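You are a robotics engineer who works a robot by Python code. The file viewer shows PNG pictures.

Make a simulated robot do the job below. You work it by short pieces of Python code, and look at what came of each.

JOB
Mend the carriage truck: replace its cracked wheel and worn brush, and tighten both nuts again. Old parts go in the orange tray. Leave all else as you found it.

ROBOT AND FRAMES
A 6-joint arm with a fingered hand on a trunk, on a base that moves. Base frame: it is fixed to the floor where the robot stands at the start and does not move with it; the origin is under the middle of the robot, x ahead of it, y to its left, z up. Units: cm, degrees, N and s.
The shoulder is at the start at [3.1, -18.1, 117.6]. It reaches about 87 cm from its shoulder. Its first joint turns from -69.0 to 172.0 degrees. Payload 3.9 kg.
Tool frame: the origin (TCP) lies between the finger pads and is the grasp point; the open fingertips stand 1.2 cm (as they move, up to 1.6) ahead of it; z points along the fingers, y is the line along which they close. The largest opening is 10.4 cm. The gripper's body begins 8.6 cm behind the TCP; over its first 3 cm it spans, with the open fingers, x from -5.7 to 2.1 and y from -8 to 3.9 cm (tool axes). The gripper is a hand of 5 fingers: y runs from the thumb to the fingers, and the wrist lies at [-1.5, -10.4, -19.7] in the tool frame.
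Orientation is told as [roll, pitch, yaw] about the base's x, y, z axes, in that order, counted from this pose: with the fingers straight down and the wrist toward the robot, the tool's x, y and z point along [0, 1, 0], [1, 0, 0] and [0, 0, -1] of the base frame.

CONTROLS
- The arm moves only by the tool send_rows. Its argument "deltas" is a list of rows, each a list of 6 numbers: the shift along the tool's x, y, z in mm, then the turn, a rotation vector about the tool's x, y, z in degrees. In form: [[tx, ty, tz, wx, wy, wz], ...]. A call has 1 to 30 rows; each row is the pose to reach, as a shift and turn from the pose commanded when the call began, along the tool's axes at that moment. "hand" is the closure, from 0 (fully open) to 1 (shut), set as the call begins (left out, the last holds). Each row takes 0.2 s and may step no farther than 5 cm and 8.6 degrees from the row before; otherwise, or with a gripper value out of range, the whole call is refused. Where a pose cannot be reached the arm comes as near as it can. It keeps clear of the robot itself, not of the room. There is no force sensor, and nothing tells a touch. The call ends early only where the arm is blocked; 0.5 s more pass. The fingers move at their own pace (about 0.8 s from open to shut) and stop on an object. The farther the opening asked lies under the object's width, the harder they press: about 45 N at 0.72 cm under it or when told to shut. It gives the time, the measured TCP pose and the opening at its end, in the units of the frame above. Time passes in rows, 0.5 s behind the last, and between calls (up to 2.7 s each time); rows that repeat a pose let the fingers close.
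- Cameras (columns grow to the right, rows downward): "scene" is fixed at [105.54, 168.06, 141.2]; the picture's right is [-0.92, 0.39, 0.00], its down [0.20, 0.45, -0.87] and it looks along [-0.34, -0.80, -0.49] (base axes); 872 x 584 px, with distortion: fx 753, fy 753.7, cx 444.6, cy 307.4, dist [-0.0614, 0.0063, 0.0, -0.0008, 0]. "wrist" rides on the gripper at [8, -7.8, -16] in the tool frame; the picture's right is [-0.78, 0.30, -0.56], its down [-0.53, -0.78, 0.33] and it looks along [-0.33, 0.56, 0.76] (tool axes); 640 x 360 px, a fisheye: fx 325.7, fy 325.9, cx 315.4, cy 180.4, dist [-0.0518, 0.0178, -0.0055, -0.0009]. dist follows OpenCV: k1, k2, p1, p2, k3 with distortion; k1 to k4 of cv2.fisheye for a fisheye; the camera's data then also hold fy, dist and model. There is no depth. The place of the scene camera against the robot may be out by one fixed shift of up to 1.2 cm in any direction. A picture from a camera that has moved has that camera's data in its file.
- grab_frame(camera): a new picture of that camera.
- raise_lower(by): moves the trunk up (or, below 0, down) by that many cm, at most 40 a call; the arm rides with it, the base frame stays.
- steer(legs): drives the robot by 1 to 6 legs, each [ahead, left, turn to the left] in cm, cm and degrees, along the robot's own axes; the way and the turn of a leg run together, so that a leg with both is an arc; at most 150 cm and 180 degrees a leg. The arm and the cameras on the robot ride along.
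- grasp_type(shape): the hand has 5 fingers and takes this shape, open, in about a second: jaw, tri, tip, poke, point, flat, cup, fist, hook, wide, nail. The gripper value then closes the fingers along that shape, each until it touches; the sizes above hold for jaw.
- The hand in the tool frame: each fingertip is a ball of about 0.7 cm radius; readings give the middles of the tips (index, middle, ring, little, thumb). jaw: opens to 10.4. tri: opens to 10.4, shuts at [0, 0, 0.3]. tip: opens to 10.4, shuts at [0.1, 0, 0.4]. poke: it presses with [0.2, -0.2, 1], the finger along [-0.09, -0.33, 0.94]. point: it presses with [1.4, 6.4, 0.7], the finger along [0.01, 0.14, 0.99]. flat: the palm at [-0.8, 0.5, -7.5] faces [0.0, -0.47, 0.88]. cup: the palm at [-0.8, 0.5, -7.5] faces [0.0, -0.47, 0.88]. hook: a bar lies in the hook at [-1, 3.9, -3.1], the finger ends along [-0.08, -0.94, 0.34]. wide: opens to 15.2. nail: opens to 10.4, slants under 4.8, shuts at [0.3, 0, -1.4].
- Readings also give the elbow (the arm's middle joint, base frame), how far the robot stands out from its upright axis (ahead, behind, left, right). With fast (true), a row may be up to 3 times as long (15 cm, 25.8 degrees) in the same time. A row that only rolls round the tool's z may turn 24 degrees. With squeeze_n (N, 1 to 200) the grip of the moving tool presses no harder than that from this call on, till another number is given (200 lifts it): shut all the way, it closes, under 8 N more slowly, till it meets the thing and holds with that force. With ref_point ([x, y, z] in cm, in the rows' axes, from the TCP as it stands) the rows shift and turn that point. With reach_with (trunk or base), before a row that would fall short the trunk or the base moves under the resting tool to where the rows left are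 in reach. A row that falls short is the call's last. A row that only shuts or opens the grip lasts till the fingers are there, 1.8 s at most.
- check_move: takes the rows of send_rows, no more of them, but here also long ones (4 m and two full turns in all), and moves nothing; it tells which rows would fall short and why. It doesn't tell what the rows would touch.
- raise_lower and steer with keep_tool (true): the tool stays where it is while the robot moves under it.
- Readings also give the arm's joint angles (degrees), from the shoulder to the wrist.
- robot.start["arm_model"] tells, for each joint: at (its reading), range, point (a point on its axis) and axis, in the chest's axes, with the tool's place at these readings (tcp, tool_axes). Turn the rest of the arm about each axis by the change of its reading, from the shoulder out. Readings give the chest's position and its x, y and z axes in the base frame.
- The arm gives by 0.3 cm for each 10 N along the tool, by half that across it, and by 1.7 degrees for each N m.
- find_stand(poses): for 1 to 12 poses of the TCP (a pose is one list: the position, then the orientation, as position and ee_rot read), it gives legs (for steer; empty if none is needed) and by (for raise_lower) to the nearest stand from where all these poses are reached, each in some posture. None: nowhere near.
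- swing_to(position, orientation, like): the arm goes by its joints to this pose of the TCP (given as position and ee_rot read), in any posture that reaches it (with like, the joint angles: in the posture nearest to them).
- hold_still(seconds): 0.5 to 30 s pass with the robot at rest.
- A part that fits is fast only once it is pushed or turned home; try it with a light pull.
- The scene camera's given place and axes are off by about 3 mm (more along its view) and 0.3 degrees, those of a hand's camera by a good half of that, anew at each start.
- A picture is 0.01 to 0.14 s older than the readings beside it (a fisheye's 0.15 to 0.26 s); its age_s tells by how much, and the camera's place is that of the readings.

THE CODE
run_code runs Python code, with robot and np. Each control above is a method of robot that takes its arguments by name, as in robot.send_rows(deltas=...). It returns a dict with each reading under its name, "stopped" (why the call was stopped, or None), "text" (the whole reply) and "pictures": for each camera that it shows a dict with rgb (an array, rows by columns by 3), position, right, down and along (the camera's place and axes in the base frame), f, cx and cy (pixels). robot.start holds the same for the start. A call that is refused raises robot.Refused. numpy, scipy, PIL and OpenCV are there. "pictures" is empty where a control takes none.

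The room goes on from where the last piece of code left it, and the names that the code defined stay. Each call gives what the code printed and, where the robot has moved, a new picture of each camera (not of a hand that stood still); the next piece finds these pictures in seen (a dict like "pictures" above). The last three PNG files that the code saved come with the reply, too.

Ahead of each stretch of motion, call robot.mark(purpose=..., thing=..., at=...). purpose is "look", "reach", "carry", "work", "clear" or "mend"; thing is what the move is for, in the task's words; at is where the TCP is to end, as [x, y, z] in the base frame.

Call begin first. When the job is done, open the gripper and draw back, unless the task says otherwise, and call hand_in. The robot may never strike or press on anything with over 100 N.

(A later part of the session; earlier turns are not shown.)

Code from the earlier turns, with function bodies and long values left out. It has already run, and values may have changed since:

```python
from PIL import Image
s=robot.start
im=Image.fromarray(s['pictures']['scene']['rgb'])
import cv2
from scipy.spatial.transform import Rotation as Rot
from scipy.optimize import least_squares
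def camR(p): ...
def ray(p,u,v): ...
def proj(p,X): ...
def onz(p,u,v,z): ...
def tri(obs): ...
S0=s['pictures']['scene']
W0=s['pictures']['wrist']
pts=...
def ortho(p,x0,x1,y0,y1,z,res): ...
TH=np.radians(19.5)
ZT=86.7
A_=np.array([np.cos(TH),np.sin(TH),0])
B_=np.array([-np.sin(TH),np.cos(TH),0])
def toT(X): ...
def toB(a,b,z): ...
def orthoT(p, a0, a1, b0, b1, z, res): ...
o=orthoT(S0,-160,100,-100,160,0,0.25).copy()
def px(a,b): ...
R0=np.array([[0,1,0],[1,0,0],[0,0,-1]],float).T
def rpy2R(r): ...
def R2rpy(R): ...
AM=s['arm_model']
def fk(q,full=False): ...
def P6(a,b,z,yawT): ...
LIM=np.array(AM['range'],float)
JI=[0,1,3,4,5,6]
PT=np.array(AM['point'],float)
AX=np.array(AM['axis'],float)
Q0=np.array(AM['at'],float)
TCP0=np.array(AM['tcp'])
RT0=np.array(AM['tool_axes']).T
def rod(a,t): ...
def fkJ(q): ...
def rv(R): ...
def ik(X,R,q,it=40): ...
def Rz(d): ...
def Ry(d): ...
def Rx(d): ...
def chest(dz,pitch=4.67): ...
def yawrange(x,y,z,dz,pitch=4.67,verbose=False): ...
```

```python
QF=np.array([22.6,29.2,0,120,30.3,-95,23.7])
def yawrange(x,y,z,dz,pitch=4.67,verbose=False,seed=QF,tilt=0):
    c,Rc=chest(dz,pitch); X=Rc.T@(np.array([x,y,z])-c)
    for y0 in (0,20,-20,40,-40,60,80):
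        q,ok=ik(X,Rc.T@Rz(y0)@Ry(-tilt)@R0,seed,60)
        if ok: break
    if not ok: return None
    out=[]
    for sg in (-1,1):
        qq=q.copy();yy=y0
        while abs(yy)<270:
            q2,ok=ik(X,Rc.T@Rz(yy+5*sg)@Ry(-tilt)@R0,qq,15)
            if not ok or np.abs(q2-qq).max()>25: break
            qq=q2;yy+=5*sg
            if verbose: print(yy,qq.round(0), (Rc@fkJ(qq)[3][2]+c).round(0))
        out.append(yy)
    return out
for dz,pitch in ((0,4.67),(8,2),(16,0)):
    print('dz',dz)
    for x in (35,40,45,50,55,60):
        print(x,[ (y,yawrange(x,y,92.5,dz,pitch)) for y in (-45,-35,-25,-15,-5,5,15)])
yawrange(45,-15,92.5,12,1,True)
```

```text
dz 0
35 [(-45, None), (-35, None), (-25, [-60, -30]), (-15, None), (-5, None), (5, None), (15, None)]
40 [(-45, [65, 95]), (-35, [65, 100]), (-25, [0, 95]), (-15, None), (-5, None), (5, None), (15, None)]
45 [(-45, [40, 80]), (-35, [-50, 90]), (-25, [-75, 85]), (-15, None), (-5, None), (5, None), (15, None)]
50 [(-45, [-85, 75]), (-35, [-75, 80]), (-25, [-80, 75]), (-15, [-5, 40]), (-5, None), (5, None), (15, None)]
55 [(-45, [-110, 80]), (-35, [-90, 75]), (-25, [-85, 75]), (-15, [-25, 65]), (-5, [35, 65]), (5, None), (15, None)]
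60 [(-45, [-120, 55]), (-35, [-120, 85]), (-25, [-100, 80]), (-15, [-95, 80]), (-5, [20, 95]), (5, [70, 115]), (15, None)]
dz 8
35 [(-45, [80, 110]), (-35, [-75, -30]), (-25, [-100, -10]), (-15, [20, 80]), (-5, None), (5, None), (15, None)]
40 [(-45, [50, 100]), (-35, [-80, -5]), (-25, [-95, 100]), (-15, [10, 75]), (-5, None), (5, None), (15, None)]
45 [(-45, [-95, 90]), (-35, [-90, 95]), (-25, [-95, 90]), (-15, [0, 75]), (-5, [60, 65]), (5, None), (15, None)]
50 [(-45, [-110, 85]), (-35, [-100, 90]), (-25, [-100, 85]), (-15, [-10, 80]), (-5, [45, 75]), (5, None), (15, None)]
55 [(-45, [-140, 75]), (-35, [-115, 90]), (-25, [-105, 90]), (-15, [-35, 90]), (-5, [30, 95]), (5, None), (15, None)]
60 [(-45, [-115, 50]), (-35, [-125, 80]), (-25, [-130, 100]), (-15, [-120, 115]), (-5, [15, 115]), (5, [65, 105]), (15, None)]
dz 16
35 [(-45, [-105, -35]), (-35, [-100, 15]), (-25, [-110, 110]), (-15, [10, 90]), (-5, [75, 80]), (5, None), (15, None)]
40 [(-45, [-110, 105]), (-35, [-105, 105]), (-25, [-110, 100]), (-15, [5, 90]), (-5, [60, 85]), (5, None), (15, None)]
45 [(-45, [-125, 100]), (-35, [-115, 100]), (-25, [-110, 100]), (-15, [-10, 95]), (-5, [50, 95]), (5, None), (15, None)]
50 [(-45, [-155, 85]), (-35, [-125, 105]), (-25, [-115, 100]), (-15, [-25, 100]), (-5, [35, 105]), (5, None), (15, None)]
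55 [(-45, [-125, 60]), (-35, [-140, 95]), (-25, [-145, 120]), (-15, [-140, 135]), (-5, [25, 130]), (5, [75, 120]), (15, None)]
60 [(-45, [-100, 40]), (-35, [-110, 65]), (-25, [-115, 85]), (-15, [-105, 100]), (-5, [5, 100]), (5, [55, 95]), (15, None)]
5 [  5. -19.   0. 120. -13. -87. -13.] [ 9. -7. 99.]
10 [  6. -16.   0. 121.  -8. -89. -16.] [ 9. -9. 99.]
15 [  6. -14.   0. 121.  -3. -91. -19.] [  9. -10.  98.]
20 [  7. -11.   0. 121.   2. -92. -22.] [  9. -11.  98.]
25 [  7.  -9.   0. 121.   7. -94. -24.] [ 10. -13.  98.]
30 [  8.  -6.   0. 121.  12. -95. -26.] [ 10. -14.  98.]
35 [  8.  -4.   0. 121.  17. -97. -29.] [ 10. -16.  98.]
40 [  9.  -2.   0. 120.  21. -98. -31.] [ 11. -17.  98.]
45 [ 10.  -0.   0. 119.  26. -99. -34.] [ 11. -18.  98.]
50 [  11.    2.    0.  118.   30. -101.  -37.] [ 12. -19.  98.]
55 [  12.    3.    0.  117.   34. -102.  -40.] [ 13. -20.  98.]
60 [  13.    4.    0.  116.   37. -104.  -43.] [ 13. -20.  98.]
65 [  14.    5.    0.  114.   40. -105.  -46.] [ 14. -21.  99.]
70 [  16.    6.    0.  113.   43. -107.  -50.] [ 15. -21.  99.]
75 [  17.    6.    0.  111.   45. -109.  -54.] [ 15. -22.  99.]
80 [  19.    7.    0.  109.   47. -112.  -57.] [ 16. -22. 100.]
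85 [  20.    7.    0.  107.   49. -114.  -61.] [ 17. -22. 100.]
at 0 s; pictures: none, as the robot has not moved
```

```python
def rel(st,a,b):
    h=np.radians(st[2]);d=np.array([a-st[0],b-st[1]]);return d@[np.cos(h),np.sin(h)],d@[-np.sin(h),np.cos(h)]
def yr(st,a,b,z,dz=15,pitch=1):
    r=yawrange(*rel(st,a,b),z,dz,pitch)
    return None if r is None else (r[0]+st[2],r[1]+st[2])
for st in [(55,109,-19.5),(62,109,-35),(55,109,-30),(50,109,-25),(60,112,-30),(55,112,-35),(65,115,-40),(50,109,-35),(58,110,-40)]:
    print(st,'nA',yr(st,84.5,61.5,92.5),'nB',yr(st,78.8,61.5,92.5),'br',yr(st,92.3,61.5,89.5),'wh',yr(st,75,61.5,89),'tray',yr(st,52,40,89),'stg',yr(st,66,46,88),yr(st,62,53,88))
print()
for st in [(2,30,20),(2,35,30),(2,40,20),(2,45,10),(2,30,40),(2,40,35),(2,50,15),(2,25,30)]:
    print(st,'wheel',yr(st,65.5,6.2,88.5),'brush',yr(st,60.7,3.7,88.5),'stg',yr(st,66,46,88),yr(st,62,53,88),yr(st,68,38,88))
```

```text
(55, 109, -19.5) nA (-129.5, 80.5) nB (-119.5, 90.5) br (-154.5, 110.5) wh (-129.5, 95.5) tray (15.5, 45.5) stg (10.5, 90.5) (50.5, 120.5)
(62, 109, -35) nA (-145, 65) nB (-140, 70) br (-165, 75) wh (-145, 75) tray (-25, 30) stg (-170, 75) (-150, -70)
(55, 109, -30) nA (-145, 70) nB (-140, 70) br (-160, 80) wh (-145, 75) tray (-15, 40) stg (-170, 85) (-10, 20)
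(50, 109, -25) nA (-145, 75) nB (-135, 75) br (-145, 65) wh (-140, 80) tray (-10, 45) stg (-170, 75) (-10, 20)
(60, 112, -30) nA (-140, 70) nB (-135, 75) br (-185, 95) wh (-140, 80) tray (-25, 10) stg (-180, 60) (15, 90)
(55, 112, -35) nA (-155, 70) nB (-145, 65) br (-145, 60) wh (-155, 70) tray (-195, 15) stg (-195, 45) (-160, 75)
(65, 115, -40) nA (-155, 60) nB (-150, 60) br (-180, 75) wh (-155, 65) tray (-185, -15) stg (-195, 25) (-170, 70)
(50, 109, -35) nA (-180, 95) nB (-150, 65) br (-125, 50) wh (-155, 70) tray (-205, 35) stg (-195, 55) (-155, 75)
(58, 110, -40) nA (-155, 60) nB (-150, 55) br (-155, 70) wh (-155, 65) tray (-205, 20) stg (-210, 55) (-160, 70)

(2, 30, 20) wheel (-120, 95) brush (-155, 120) stg (-35, 80) (35, 85) (-50, 85)
(2, 35, 30) wheel (-135, 95) brush (25, 45) stg (-70, 110) (-60, 115) (-85, 105)
(2, 40, 20) wheel (-115, 70) brush (-145, 90) stg (-65, 100) (-30, 110) (-80, 95)
(2, 45, 10) wheel (-100, 45) brush (-120, 60) stg (-65, 85) (20, 100) (-70, 80)
(2, 30, 40) wheel (50, 120) brush (80, 155) stg (-70, 115) (-60, 120) (-85, 115)
(2, 40, 35) wheel (25, 80) brush (60, 100) stg (-95, 125) (-90, 135) (-105, 115)
(2, 50, 15) wheel (-100, 35) brush (-120, 50) stg (-85, 95) (-85, 115) (-85, 85)
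(2, 25, 30) wheel (-140, 115) brush (-100, 135) stg (-35, 90) (-20, 90) (-55, 95)
at 0 s; pictures: none, as the robot has not moved
```

```python
LOG=[]
def upd(r):
    global last
    last=r; LOG.append(r)
    if r.get('stopped'): print('STOPPED:',r['stopped'])
    return r
def show(r=None):
    r=r or last
    print('t',r['time_s'],'TCP(T)',toT(r['position']),'rpy',r['ee_rot'],'yawT %.1f'%(r['ee_rot'][2]-19.5),'open',r['opening'],'q',r['joint angles'])
def stand(r=None):
    r=r or last; x,y,h=r['robot x, y, heading']; t=toT([x,y,0]); return np.array([t[0],t[1],h-19.5])
def arcleg(st0,st1):
    d=np.array(rel(st0,st1[0],st1[1])); th=np.radians(st1[2]-st0[2])
    k=1 if abs(th)<1e-6 else (th/2)/np.sin(th/2)
    v=k*(Rz(-np.degrees(th)/2)[:2,:2]@d); return [round(float(v[0]),1),round(float(v[1]),1),round(float(np.degrees(th)),1)]
def mark(p,t,a,b,z): robot.mark(purpose=p,thing=t,at=[round(float(v),1) for v in toB(a,b,z)])
last=s
mark('reach','new wheel',65.5,6.2,88.5)
upd(robot.raise_lower(by=15)); print(last['text'])
st0=stand(); mid=np.array([0,20,0.]); 
upd(robot.steer(legs=[arcleg(st0,mid)])); print(stand())
if np.abs(stand()-mid)[:2].max()<2.5:
    upd(robot.steer(legs=[arcleg(stand(),[2,40,20])])); print(stand())
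print(last['text'])
```

```text
time_s: 2.5
position: [38.89, -17.26, 108.8]
ee_rot: [0.1, -0.1, 0.0]
opening: 10.37
shape: jaw
fingertips: [[0.59, 5.81, 0.3], [-1.02, 5.87, 0.41], [-2.86, 5.86, -0.01], [-4.31, 5.67, -1.9], [-0.01, -5.98, 0.24]]
joint angles: [19.0, 26.6, 0.0, 135.5, -152.7, 112.6, -159.8]
elbow: [13.43, -32.75, 105.95]
trunk travel left (down, up): [-43.3, 2.4]
robot x, y, heading: [-0.04, -0.09, 0.2]
stands out: [46.4, 28.4, 28.4, 40.2]
chest position: [-2.86, -0.46, 132.79]
chest axes: [[1.0, 0.0, -0.0029], [0.0, 1.0, 0.0027], [0.0029, -0.0027, 1.0]]
[ 0.22 19.91 -0.2 ]
[ 2.17 39.29 19.6 ]
time_s: 6.8
position: [29.64, 49.36, 108.9]
ee_rot: [-0.2, -0.1, 38.9]
opening: 10.37
shape: jaw
fingertips: [[0.59, 5.81, 0.3], [-1.02, 5.87, 0.41], [-2.86, 5.86, -0.01], [-4.31, 5.67, -1.9], [-0.01, -5.98, 0.24]]
joint angles: [19.4, 25.8, 0.0, 135.5, -153.3, 113.4, -160.3]
elbow: [19.73, 21.24, 105.55]
trunk travel left (down, up): [-43.0, 2.7]
robot x, y, heading: [-11.07, 37.76, 39.1]
stands out: [46.5, 30.8, 28.4, 39.7]
chest position: [-13.27, 36.09, 132.78]
chest axes: [[0.7774, 0.629, -0.0034], [-0.629, 0.7774, 0.0012], [0.0034, 0.0012, 1.0]]
at 7 s; pictures: scene, wrist
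```

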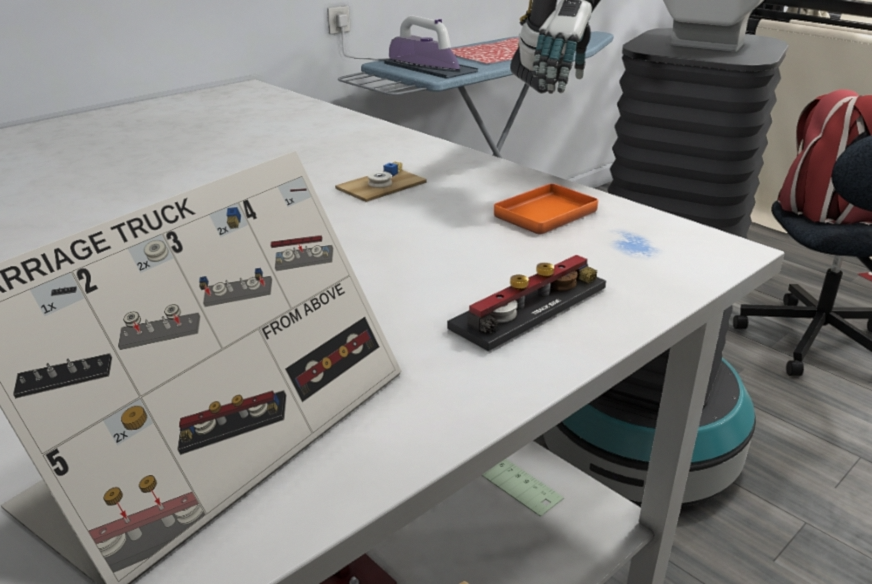

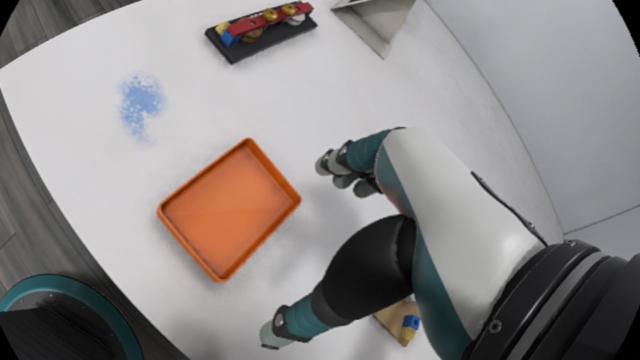

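```python
W1=seen['wrist'];S1=seen['scene']
def zoom(p,u0,v0,u1,v1,k,name,marks=None,grid=10):
    im=Image.fromarray(p['rgb']).crop((u0,v0,u1,v1)).resize(((u1-u0)*k,(v1-v0)*k),Image.BICUBIC)
    a=np.array(im)
    if grid:
        for u in range((u0//grid+1)*grid,u1,grid):
            x=int((u-u0+.5)*k); cv2.line(a,(x,0),(x,8),(255,255,0),1); cv2.putText(a,str(u),(x-14,22),0,.42,(255,0,255),1)
        for v in range((v0//grid+1)*grid,v1,grid):
            y=int((v-v0+.5)*k); cv2.line(a,(0,y),(8,y),(255,255,0),1); cv2.putText(a,str(v),(10,y+4),0,.42,(255,0,255),1)
    if marks is not None:
        for u,v in marks: cv2.circle(a,(int((u-u0+.5)*k),int((v-v0+.5)*k)),1,(0,255,0),-1)
    if name: Image.fromarray(a).save(name)
    return a
zoom(W1,190,0,330,75,9,'a.png'); zoom(W1,360,290,440,355,10,'b.png')
def chestpose(r=None):
    r=r or last; return np.array(r['chest position']),np.array(r['chest axes']).T
def RT(yawT,tilt=0): return Rz(yawT+19.5)@Ry(-tilt)@R0
def ikw(X,R,seed,r=None,it=80):
    c,Rc=chestpose(r); return ik(Rc.T@(X-c),Rc.T@R,seed,it)
def fkw(q,r=None):
    c,Rc=chestpose(r); x,R,J,P=fkJ(q); return Rc@x+c,Rc@R,(Rc@P.T).T+c
qn=np.array(last['joint angles']); print(toT(fkw(qn)[0]),toT(last['position']))
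for yaw in (-60,-30,0,30,60):
    X=toB(63,8,99);q,ok=ikw(X,RT(yaw),QF); 
    path=np.array([toT(fkw(qn+(q-qn)*t)[0]) for t in np.linspace(0,1,11)])
    print(yaw,ok,q.round(0),'\n',path.round(0).T)
```

```text
[ 44.28  36.76 109.07] [ 44.42  36.63 108.9 ]
-60 True [ 24.  27.   0.  87. -10. -99.  68.] 
 [[ 44.  46.  46.  47.  52.  58.  65.  70.  71.  69.  63.]
 [ 37.  45.  50.  50.  44.  34.  23.  14.   9.   7.   8.]
 [109. 114. 122. 132. 141. 144. 140. 131. 120. 108.  99.]]
-30 True [ 14.  38.   0.  97.  10. -86.  50.] 
 [[ 44.  44.  43.  43.  47.  54.  62.  69.  71.  69.  63.]
 [ 37.  44.  49.  49.  44.  36.  26.  17.  11.   8.   8.]
 [109. 113. 121. 130. 139. 143. 140. 132. 120. 108.  99.]]
0 True [  6.  51.   0. 100.  35. -69.  29.] 
 [[ 44.  43.  40.  40.  44.  52.  61.  68.  72.  69.  63.]
 [ 37.  44.  48.  48.  44.  37.  28.  19.  13.   9.   8.]
 [109. 112. 119. 128. 136. 141. 139. 131. 120. 108.  99.]]
30 True [  7.  58.   0.  93.  64. -62.  -9.] 
 [[ 44.  42.  39.  39.  43.  52.  63.  71.  74.  71.  63.]
 [ 37.  43.  47.  47.  43.  35.  25.  17.  10.   8.   8.]
 [109. 112. 118. 128. 137. 142. 140. 131. 119. 107.  99.]]
60 True [ 23.  54.   0.  77.  79. -80. -50.] 
 [[ 44.  43.  41.  42.  48.  59.  70.  77.  78.  72.  63.]
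 [ 37.  44.  48.  47.  40.  29.  18.   8.   4.   4.   8.]
 [109. 113. 121. 132. 141. 145. 141. 129. 115. 104.  99.]]
at 7 s; pictures: a.png, b.png
```

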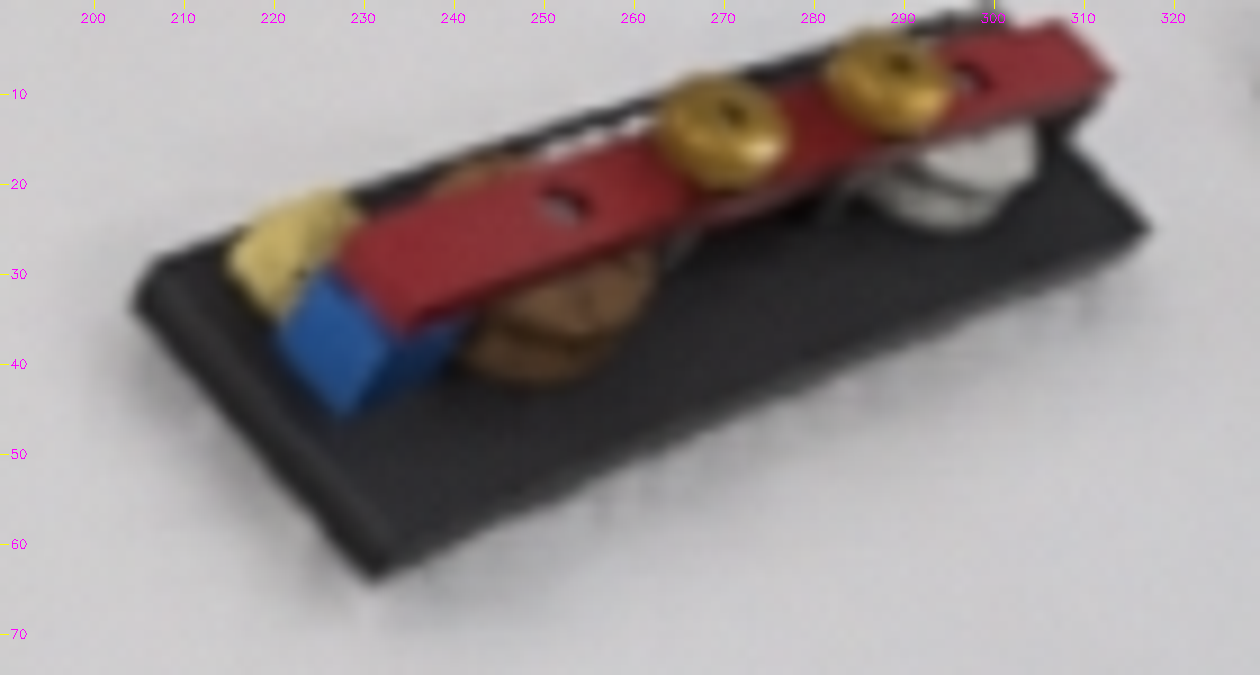

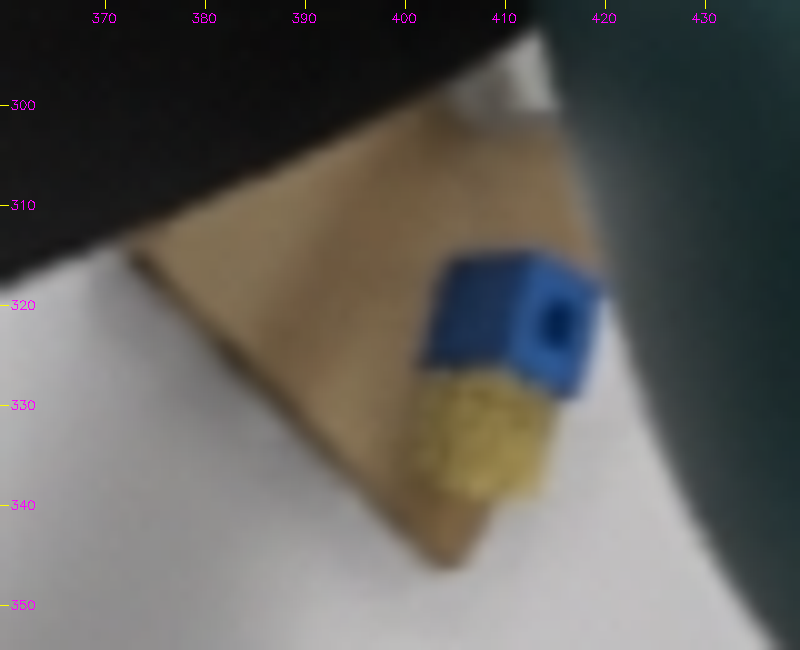

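```python
def sc(x,y): return (430+x/7-.5,230+y/7-.5)
def sb(x,y): return (320+x/10-.5,140+y/10-.5)
def wa(x,y): return (190+x/9-.5,y/9-.5)
def wb(x,y): return (360+x/10-.5,290+y/10-.5)
for k,(a,b) in {'nutB':(sc(806,252),wa(731,111)),'nutA':(sc(626,339),wa(900,63)),'holeB':(sc(922,256),wa(564,205)),'holeA':(sc(490,465),wa(966,76)),
 'barend-a,-b':(sc(1028,175),wa(402,328)),'barend-a,+b':(sc(1100,203),wa(340,242)),'barend+a,-b':(sc(277,530),wa(1115,73)),'barend+a,+b':(sc(357,570),wa(1062,20)),
 'base-a+b':(sc(1233,357),wa(158,262)),'base+a-b':(sc(122,637),wa(1152,226)),
 'brushhole':(sb(706,245),wb(558,323)),'board':(sb(1065,397),wb(130,240))}.items():
    X,e=tri([(S0,*a),(W1,*b)]);print(k,toT(X),e)
for q in [wb(532,250),wb(605,290),wb(578,398),wb(505,372),wb(545,495)]: print(toT(onz(W1,*q,89.5)))
```

```text
nutB [78.14 61.51 92.36] [array([3.5, 1. ]), array([2.9, 1. ])]
nutA [83.77 61.61 92.3 ] [array([3.7, 1.3]), array([2.9, 0.8])]
holeB [74.18 61.43 90.95] [array([3.1, 0.7]), array([2.7, 1. ])]
holeA [87.65 61.7  90.84] [array([4.2, 1.7]), array([3.1, 0.8])]
barend-a,-b [69.   60.17 90.76] [array([2.9, 0.5]), array([2.7, 1. ])]
barend-a,+b [69.11 62.27 90.88] [array([3.1, 0.4]), array([2.7, 1.1])]
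barend+a,-b [92.62 60.76 90.82] [array([4.3, 2.1]), array([3.1, 0.7])]
barend+a,+b [92.48 62.7  90.76] [array([3.7, 1.7]), array([2.6, 0.7])]
base-a+b [68.1  65.24 87.94] [array([1.8, 0.1]), array([1.5, 0.7])]
base+a-b [94.1  57.94 87.76] [array([4.1, 2.2]), array([3. , 0.6])]
brushhole [61.71  5.55 89.36] [array([2.2, 2.9]), array([4.4, 0.2])]
board [58.14 12.93 87.12] [array([2.9, 3. ]), array([5.3, 0.4])]
[61.53  8.07 89.5 ]
[62.15  6.01 89.5 ]
[60.22  5.44 89.5 ]
[59.46  7.34 89.5 ]
[58.39  5.11 89.5 ]
at 7 s; pictures: none, as the robot has not moved
```

```python
mark('reach','new wheel',65.5,7,88.5)
upd(robot.grasp_type(shape='tri')); print(last['fingertips'],last['opening'])
X=toB(64,7,98);q,ok=ikw(X,RT(-60),QF);print(q,ok)
try:
    upd(robot.swing_to(position=[float(v) for v in X],orientation=[0,0,-60+19.5],like=[float(v) for v in q])); print(last['text'])
except robot.Refused as e: print('refused',e)
```

```text
[[0.83, 5.76, 0.32], [-0.85, 5.91, 0.45], [-2.5, -0.7, -4.96], [-3.69, -0.95, -5.54], [-0.01, -5.98, 0.24]] 10.2
[ 25.08  27.11   0.    82.44 -10.16 -96.26  67.92] True
time_s: 14.4
position: [57.96, 28.05, 97.98]
ee_rot: [-0.1, -0.1, -40.4]
opening: 10.2
shape: tri
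fingertips: [[0.83, 5.76, 0.32], [-0.85, 5.91, 0.45], [-2.57, -0.66, -5.55], [-3.61, -0.85, -6.1], [-0.05, -6.0, 0.23]]
joint angles: [24.8, 27.0, 0.0, 83.6, -10.5, -97.0, 67.7]
elbow: [22.05, 22.26, 107.28]
trunk travel left (down, up): [-43.0, 2.7]
robot x, y, heading: [-11.07, 37.74, 39.1]
stands out: [50.7, 30.8, 28.4, 59.1]
chest position: [-13.0, 35.87, 132.73]
chest axes: [[0.7775, 0.6289, -0.0034], [-0.6289, 0.7775, 0.0033], [0.0047, -0.0004, 1.0]]
at 14 s; pictures: scene, wrist
```

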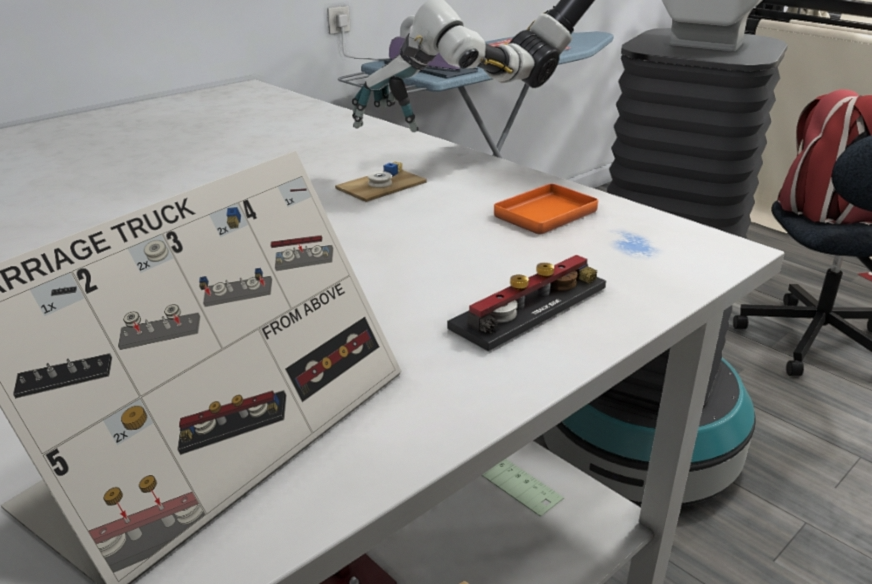

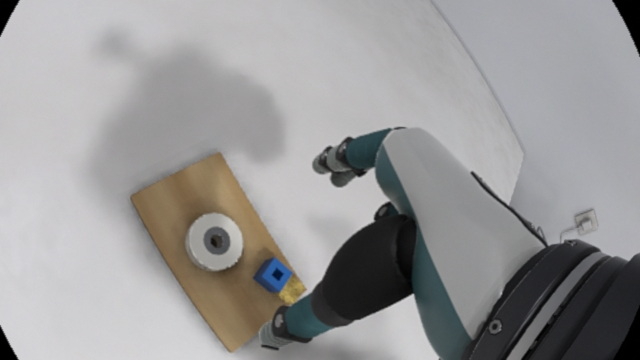

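```python
W2=seen['wrist'];S2=seen['scene'];r2=last
def pose(r=None):
    r=r or last; return np.array(r['position'],float),rpy2R(r['ee_rot'])
def tipsW(r=None):
    r=r or last; X,R=pose(r); return (R@np.array(r['fingertips']).T).T+X
zoom(W2,175,200,320,320,8,'a.png',marks=proj(W2,tipsW()))
zoom(W2,120,130,380,360,4,'b.png',marks=proj(W2,tipsW()),grid=20)
zoom(S2,325,70,440,210,8,'c.png',marks=proj(S2,tipsW()))
X,R=pose();print(R.T@(W2['position']-X),(R.T@camR(W2).T).T.round(4).tolist())
X,R=pose(s);print(R.T@(W0['position']-X),(R.T@camR(W0).T).T.round(4).tolist())
```

```text
[  8.17  -7.68 -16.03] [[-0.7756, 0.298, -0.5565], [-0.5366, -0.7755, 0.3325], [-0.3326, 0.5565, 0.7615]]
[  8.1   -7.6  -15.82] [[-0.7755, 0.2952, -0.5581], [-0.5356, -0.7754, 0.3343], [-0.3341, 0.5583, 0.7595]]
at 14 s; pictures: a.png, b.png, c.png
```

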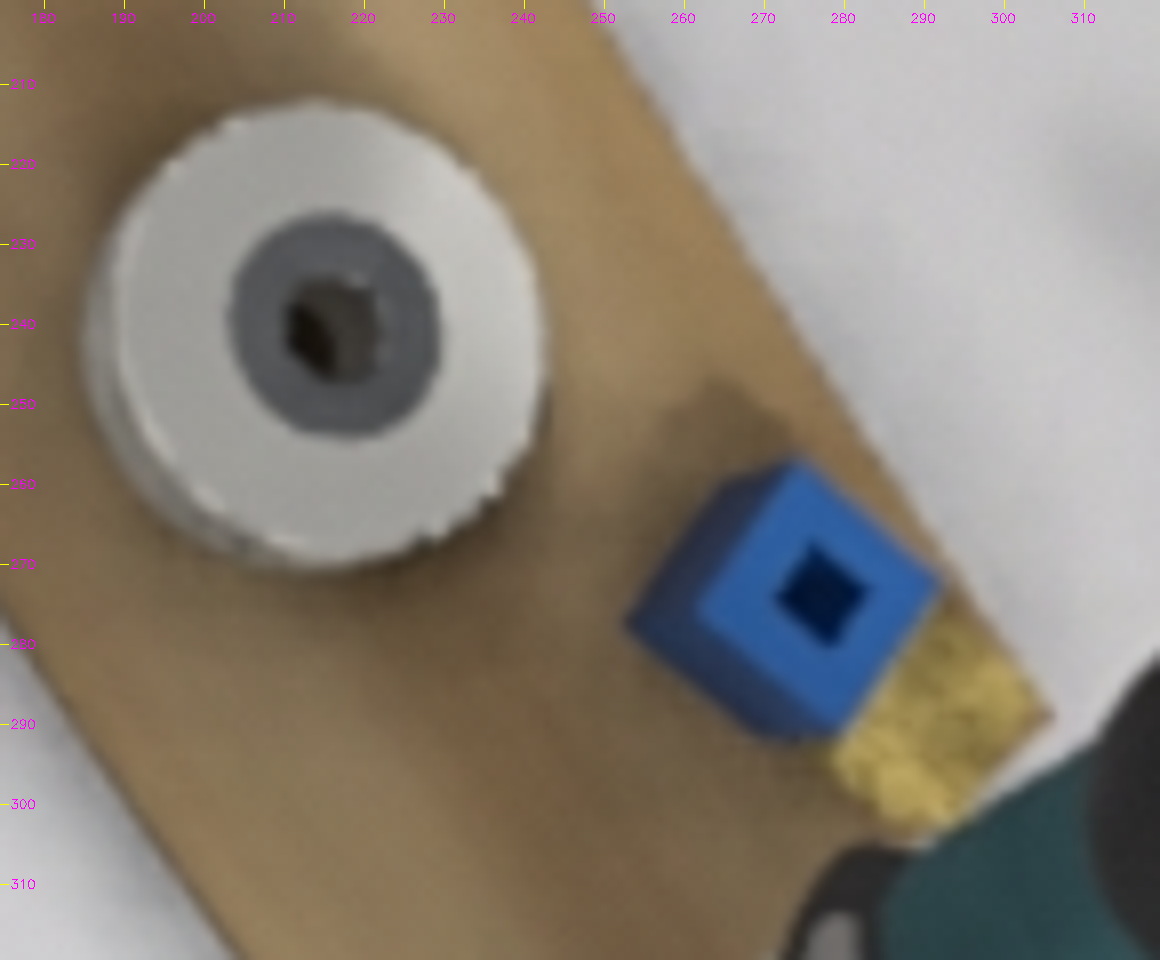

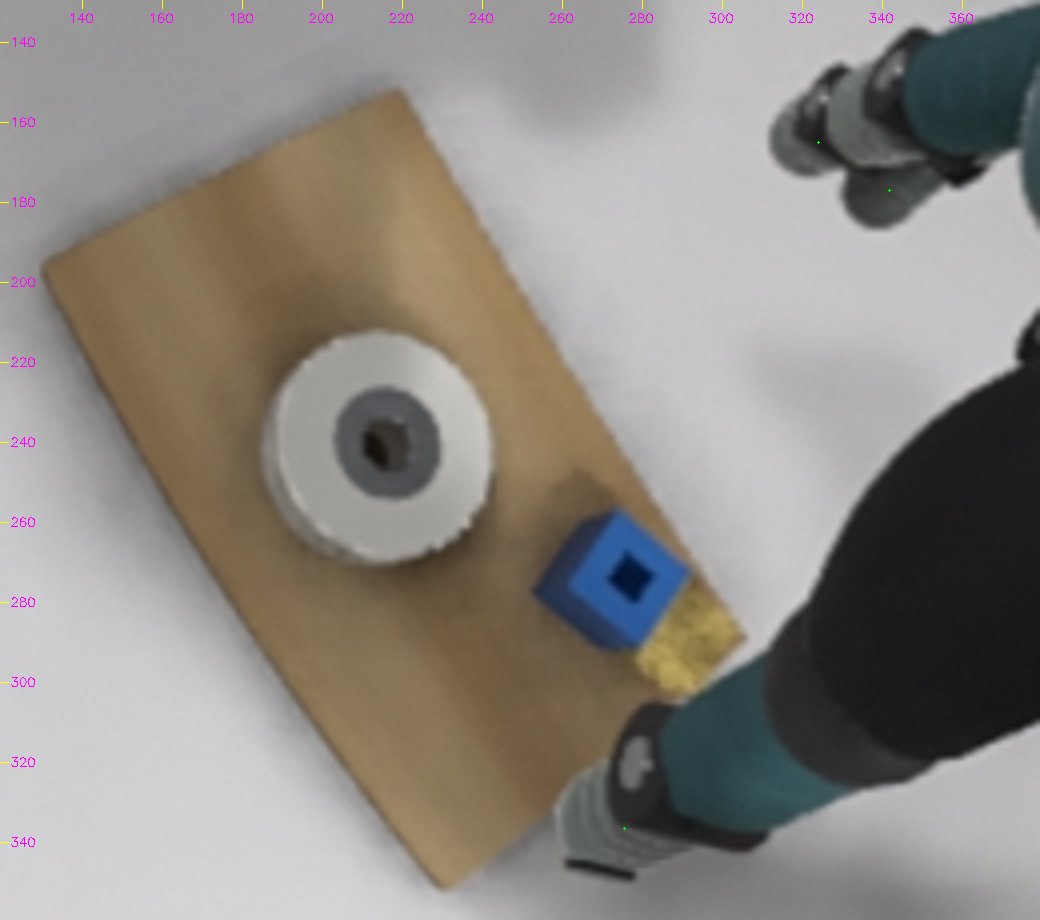

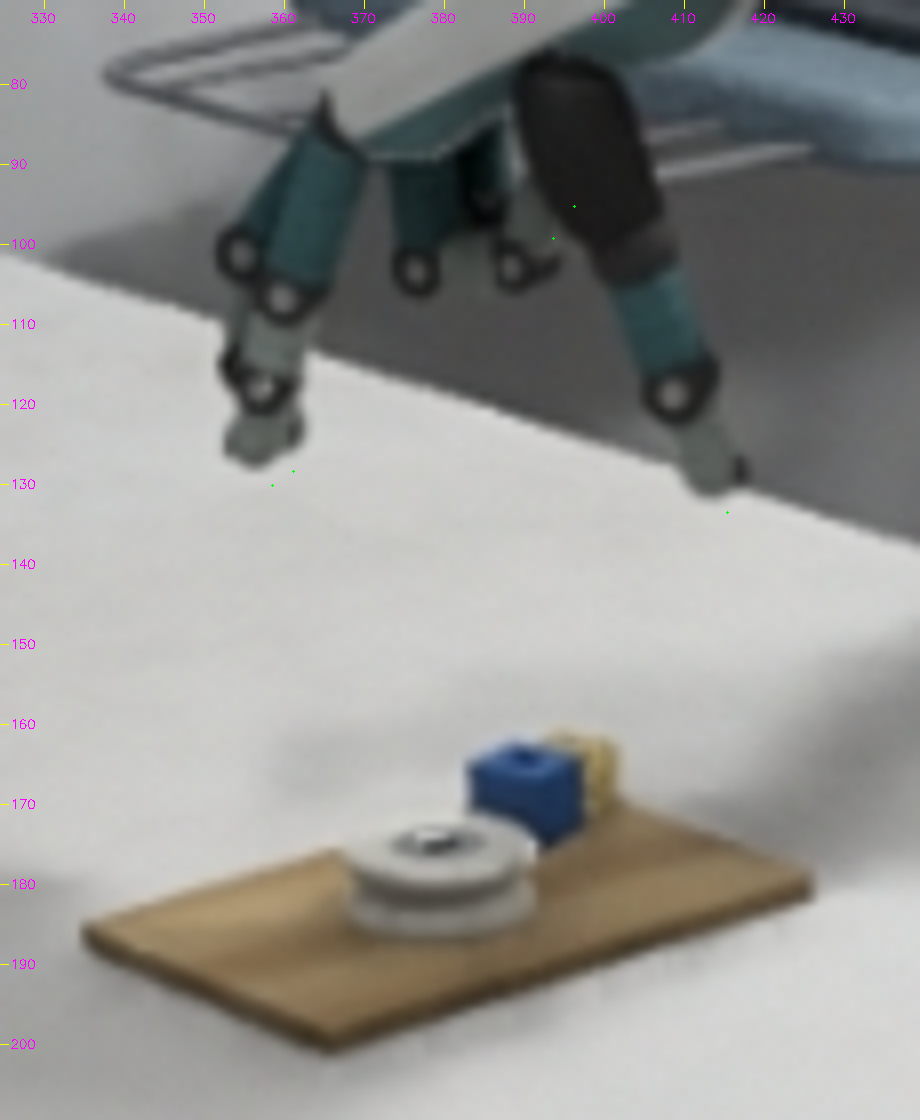

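```python
def z2(u0,v0,k): return lambda x,y:(u0+x/k-.5,v0+y/k-.5)
a2=z2(175,200,8);b2=z2(120,130,4);c2=z2(325,70,8)
VIEWS={'S':S0,'W1':W1,'W2':W2}
OBS={ # name: {view:(u,v)}
'nutB':{'S':sc(806,252),'W1':wa(731,111)},'nutA':{'S':sc(626,339),'W1':wa(900,63)},
'holeB':{'S':sc(922,256),'W1':wa(564,205)},'holeA':{'S':sc(490,465),'W1':wa(966,76)},
'bar--':{'S':sc(1028,175),'W1':wa(402,328)},'bar-+':{'S':sc(1100,203),'W1':wa(340,242)},'bar+-':{'S':sc(277,530),'W1':wa(1115,73)},'bar++':{'S':sc(357,570),'W1':wa(1062,20)},
'base+-':{'S':sc(122,637),'W1':wa(1152,226)},
'brushhole':{'S':sb(706,245),'W1':wb(558,323),'W2':a2(821,596)},
'wheel':{'S':sb(598,353),'W2':a2(335,326)},
'brd-+':{'S':sb(1068,395),'W1':wb(128,240),'W2':b2(444,892)},
'brd++':{'S':sb(460,597),'W2':b2(41,266)},'brd+-':{'S':sb(150,460),'W2':b2(402,88)},
'brd--':{'W1':wb(458,572),'W2':a2(1057,715)},
'bk1':{'W1':wb(532,250),'W2':a2(697,610)},'bk2':{'W1':wb(605,290),'W2':a2(800,455)},'bk3':{'W1':wb(578,398),'W2':a2(944,580)},'bk4':{'W1':wb(505,372),'W2':a2(838,735)},
}
T2=tipsW(r2)
KNOWN=[(T2[0],'S',c2(255,437)),(T2[4],'S',c2(710,467))]
def adj(p,d):
    q=dict(p);Rr=rod(d[3:]/max(np.linalg.norm(d[3:]),1e-12),np.radians(np.linalg.norm(d[3:])))
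    q['position']=np.array(p['position'])+d[:3]
    for k in('right','down','along'): q[k]=Rr@np.array(p[k])
    return q
def bundle():
    names=list(OBS);X0=np.array([tri([(VIEWS[v],*uv) for v,uv in OBS[n].items()])[0] for n in names])
    def f(x):
        V=dict(VIEWS);V['S']=adj(S0,x[:6]);P=x[6:].reshape(-1,3);r=[x[:3]/0.8,x[3:6]/0.25]
        for n,X in zip(names,P):
            for v,uv in OBS[n].items(): r.append((proj(V[v],X)[0]-uv)/(0.5 if v=='S' else 0.8))
        for X,v,uv in KNOWN: r.append((proj(V[v],X)[0]-uv)/0.8)
        return np.concatenate(r)
    o=least_squares(f,np.r_[np.zeros(6)+1e-6,X0.ravel()])
    print('scene adj',o.x[:6],'rms',np.sqrt(np.mean(o.fun**2)))
    return o.x[:6],{n:X for n,X in zip(names,o.x[6:].reshape(-1,3))}
DS,PTS=bundle();SC=adj(S0,DS)
for n,X in PTS.items(): print(n,toT(X),[(v,(proj(SC if v=='S' else VIEWS[v],X)[0]-uv).round(1).tolist()) for v,uv in OBS[n].items()])
```

```text
scene adj [-0.13  1.61 -0.51  0.11 -0.11  0.08] rms 0.5451912257741212
nutB [78.82 62.41 91.54] [('S', [0.0, 0.0]), ('W1', [0.0, 0.0])]
nutA [84.44 62.47 91.51] [('S', [-0.0, -0.0]), ('W1', [-0.0, -0.0])]
holeB [74.83 62.35 90.07] [('S', [-0.1, -0.0]), ('W1', [-0.2, -0.1])]
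holeA [88.32 62.49 90.06] [('S', [0.1, 0.1]), ('W1', [0.5, 0.2])]
bar-- [69.61 61.08 89.84] [('S', [-0.1, -0.0]), ('W1', [-0.2, -0.1])]
bar-+ [69.76 63.21 89.96] [('S', [0.0, 0.0]), ('W1', [0.1, 0.0])]
bar+- [93.27 61.5  90.07] [('S', [0.1, 0.1]), ('W1', [0.5, 0.1])]
bar++ [93.13 63.54 90.  ] [('S', [-0.0, -0.0]), ('W1', [-0.2, -0.1])]
base+- [94.71 58.62 86.98] [('S', [0.1, 0.1]), ('W1', [0.4, 0.1])]
brushhole [61.74  5.5  88.52] [('S', [0.1, 0.2]), ('W1', [0.8, 0.5]), ('W2', [-0.2, 0.1])]
wheel [67.03  8.49 88.27] [('S', [-0.1, -0.0]), ('W2', [-0.0, 0.1])]
brd-+ [58.07 12.81 86.2 ] [('S', [0.2, 0.4]), ('W1', [1.7, 1.4]), ('W2', [-0.7, 0.3])]
brd++ [74.12 12.91 86.2 ] [('S', [-0.3, -0.1]), ('W2', [-0.1, 0.4])]
brd+- [74.23  2.76 86.27] [('S', [-0.1, -0.1]), ('W2', [-0.1, 0.2])]
brd-- [58.16  2.57 86.17] [('W1', [0.6, 0.8]), ('W2', [-0.5, 0.1])]
bk1 [62.41  6.77 88.32] [('W1', [0.5, 0.7]), ('W2', [-0.4, 0.1])]
bk2 [63.11  4.63 88.27] [('W1', [0.4, 0.5]), ('W2', [-0.3, 0.0])]
bk3 [61.    4.06 88.41] [('W1', [0.7, 0.8]), ('W2', [-0.5, 0.1])]
bk4 [60.31  6.16 88.29] [('W1', [0.0, 0.0]), ('W2', [-0.0, 0.0])]
at 14 s; pictures: none, as the robot has not moved
```

```python
from scipy.ndimage import gaussian_filter1d
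ZT=85.8
def P2T(p):
    p=np.array(p,float); R=Rz(p[3]+19.5)@R0
    if len(p)>4: R=Rz(19.5)@Rx(p[4])@Ry(p[5])@Rz(p[3])@R0   # small leans about table axes a, b
    return toB(*p[:3]),R
def full(p): p=list(p); return np.array(p+[0]*(6-len(p)),float)
def meas(r=None,near=None):
    X,R=pose(r); M=Rz(-19.5)@R@R0.T; e=Rot.from_matrix(M).as_euler('XYZ',degrees=True)
    y=e[2]; ref=CMD[3] if near is None else near; y+=360*round((ref-y)/360)
    return np.r_[toT(X),y,e[0],e[1]]
CMD=full([64,7,98,-60])
def plan(wps,v=3.0,w=8.0,blend=1.0,ease=True,vend=None):
    pts=[CMD]+[full(p) for p in wps]; dense=[pts[0]]
    vs=v if isinstance(v,(list,tuple)) else [v]*len(wps)
    for p,q,vv in zip(pts[:-1],pts[1:],vs):
        n=max(np.linalg.norm((q-p)[:3])/vv,np.linalg.norm((q-p)[3:])/w,0.05); m=int(np.ceil(n*20))
        dense+= [p+(q-p)*(i+1)/m for i in range(m)]
    D=np.array(dense)
    if blend>0:
        pad=int(blend*20*1.2); D=np.vstack([np.repeat(D[:1],pad,0),D,np.repeat(D[-1:],pad,0)])
        D=gaussian_filter1d(D,blend*20*0.55,axis=0,mode='nearest',truncate=2.1); D[-1]=pts[-1]
    n=int(np.ceil((len(D)-1)/20)); idx=np.linspace(0,len(D)-1,n+1)[1:]
    out=np.array([[np.interp(i,np.arange(len(D)),D[:,k]) for k in range(6)] for i in idx])
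    return out
def rows_of(path):
    X0,Rc=P2T(CMD); rows=[]
    for p in path:
        X,R=P2T(p); rows.append([float(x) for x in np.r_[10*Rc.T@(X-X0),Rot.from_matrix(Rc.T@R).as_rotvec(degrees=True)]])
    return rows
def model_ok(path,q=None,verbose=False):
    q=np.array(last['joint angles'] if q is None else q,float); mm=999;ez=999
    for p in path:
        q2,ok=ikw(*P2T(p),q,it=30)
        if not ok or np.abs(q2-q).max()>30: print('model: trouble at',p,q2.round(0)); return False
        q=q2; mm=min(mm,np.minimum(q-LIM[:,0],LIM[:,1]-q)[JI].min()); ez=min(ez,fkw(q)[2][2][2])
    if verbose: print('end q',q.round(0),'min margin',round(mm,1),'lowest elbow',round(ez,1))
    return True
def send(path,**kw):
    global CMD
    path=[full(p) for p in path]
    while len(path):
        part,path=path[:30],path[30:]
        r=upd(robot.send_rows(deltas=rows_of(part),**kw)); CMD=part[-1].copy()
        if r.get('stopped'):
            print(r['text']); raise RuntimeError('stopped')
    m=meas(); print('t %.1f'%r['time_s'],'cmd',CMD[:4],'err',(m-CMD),'open',r['opening'])
    return r
def go(wps,v=3.0,w=8.0,blend=1.0,**kw):
    path=plan(wps,v,w,blend)
    if not model_ok(path): raise RuntimeError('model')
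    return send(path,**kw)
def grip(h,n=1,**kw): return send([CMD]*n,hand=h,**kw)
def ortho(p,ac,bc,z,half=4,res=0.01,marks=(),circ=()):
    # up = -b (as seen from the front), right = -a
    n=int(2*half/res); t=(np.arange(n)+.5)*res-half
    Bb,Aa=np.meshgrid(bc+t,ac-t,indexing='ij')
    P=Aa.ravel()[:,None]*A_+Bb.ravel()[:,None]*B_+np.array([0,0,z])
    uv=proj(p,P).astype(np.float32)
    o=cv2.remap(p['rgb'],uv[:,0].reshape(Aa.shape),uv[:,1].reshape(Aa.shape),cv2.INTER_CUBIC).copy()
    def px(a,b): return (int(round((ac+half-a)/res-.5)),int(round((b-bc+half)/res-.5)))
    for a in range(int(np.ceil(ac-half)),int(ac+half)+1):
        x=px(a,bc)[0];cv2.line(o,(x,0),(x,10),(255,255,0),1);cv2.putText(o,str(a),(x-10,24),0,.45,(255,0,255),1)
    for b in range(int(np.ceil(bc-half)),int(bc+half)+1):
        y=px(ac,b)[1];cv2.line(o,(0,y),(10,y),(255,255,0),1);cv2.putText(o,str(b),(12,y+4),0,.45,(255,0,255),1)
    for a,b in marks: cv2.drawMarker(o,px(a,b),(0,255,0),cv2.MARKER_CROSS,12,1)
    for a,b,r in circ: cv2.circle(o,px(a,b),int(round(r/res)),(0,255,0),1)
    return o
def save(a,n): Image.fromarray(a).save(n)
save(ortho(W2,64.5,7,88.2,6,0.012,circ=[(67.03,8.49,2.2),(67.03,8.49,.5)],marks=[(61.72,5.42)]),'a.png')
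print(meas())
```

```text
[ 64.     7.09  97.98 -59.9   -0.14   0.04]
at 14 s; pictures: a.png
```

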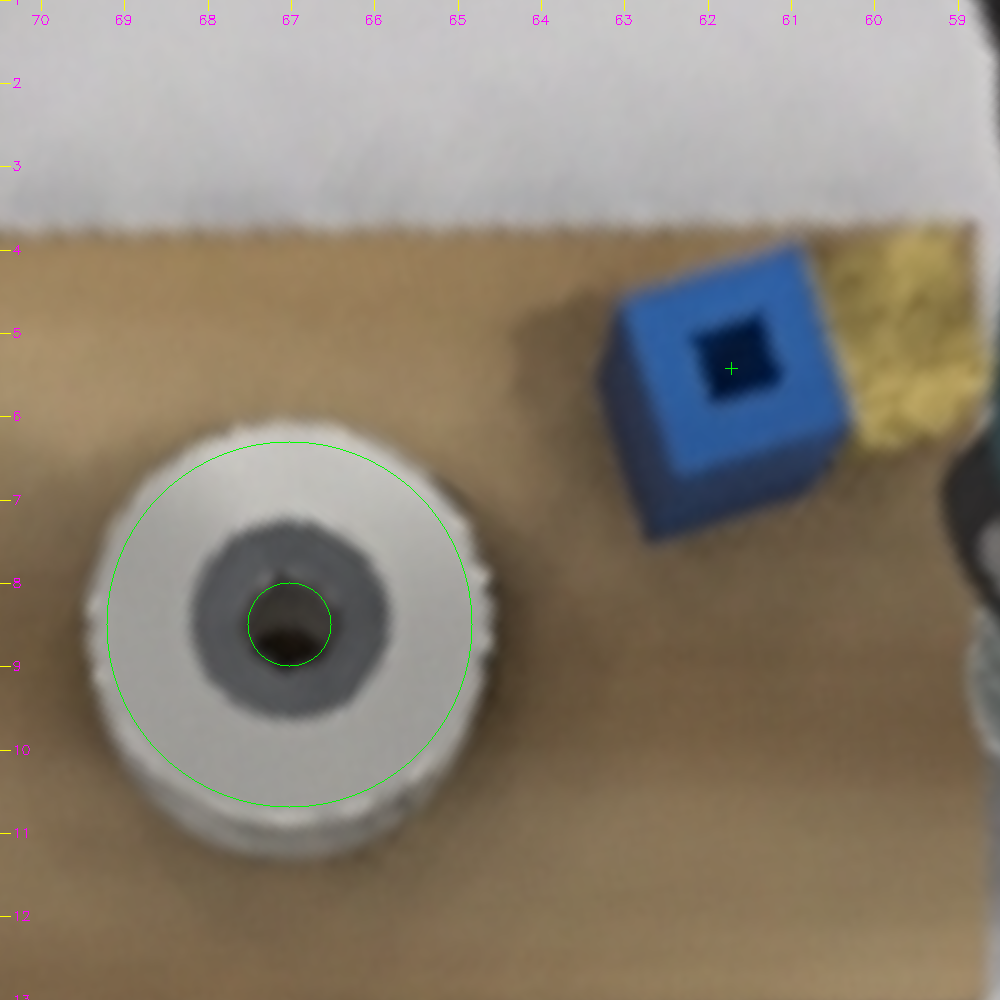

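```python
mark('reach','new wheel',67.0,8.5,87.9)
go([[67.02,8.47,94.5,-60],[67.02,8.47,90.8,-60]],v=2.5,hand=0.34)
print(last['fingertips'],list(last['pictures']))
def snap():
    w=robot.grab_frame(camera='wrist'); sN=robot.grab_frame(camera='scene')
    return w['pictures']['wrist'],adj(sN['pictures']['scene'],DS)
W3,S3=snap();r3=last
zoom(W3,200,140,400,340,5,'a.png',marks=proj(W3,tipsW()))
zoom(S3,325,110,440,210,8,'b.png',marks=proj(S3,tipsW()))
save(ortho(W3,64.5,7,88.2,6,0.012,circ=[(67.03,8.45,2.4),(67.03,8.45,.55)],marks=[(61.65,5.3)]),'c.png')
```

```text
t 16.0 cmd [ 67.02   8.47  90.8  -60.  ] err [ 0.03 -0.02 -0.06  0.2  -0.14  0.04] open 6.88
[[0.87, 4.1, 0.4], [-0.92, 4.07, 0.33], [-2.57, -0.66, -5.55], [-3.74, -0.89, -6.12], [0.01, -4.23, 0.3]] []
at 16 s; pictures: scene, wrist, a.png, b.png, c.png
```

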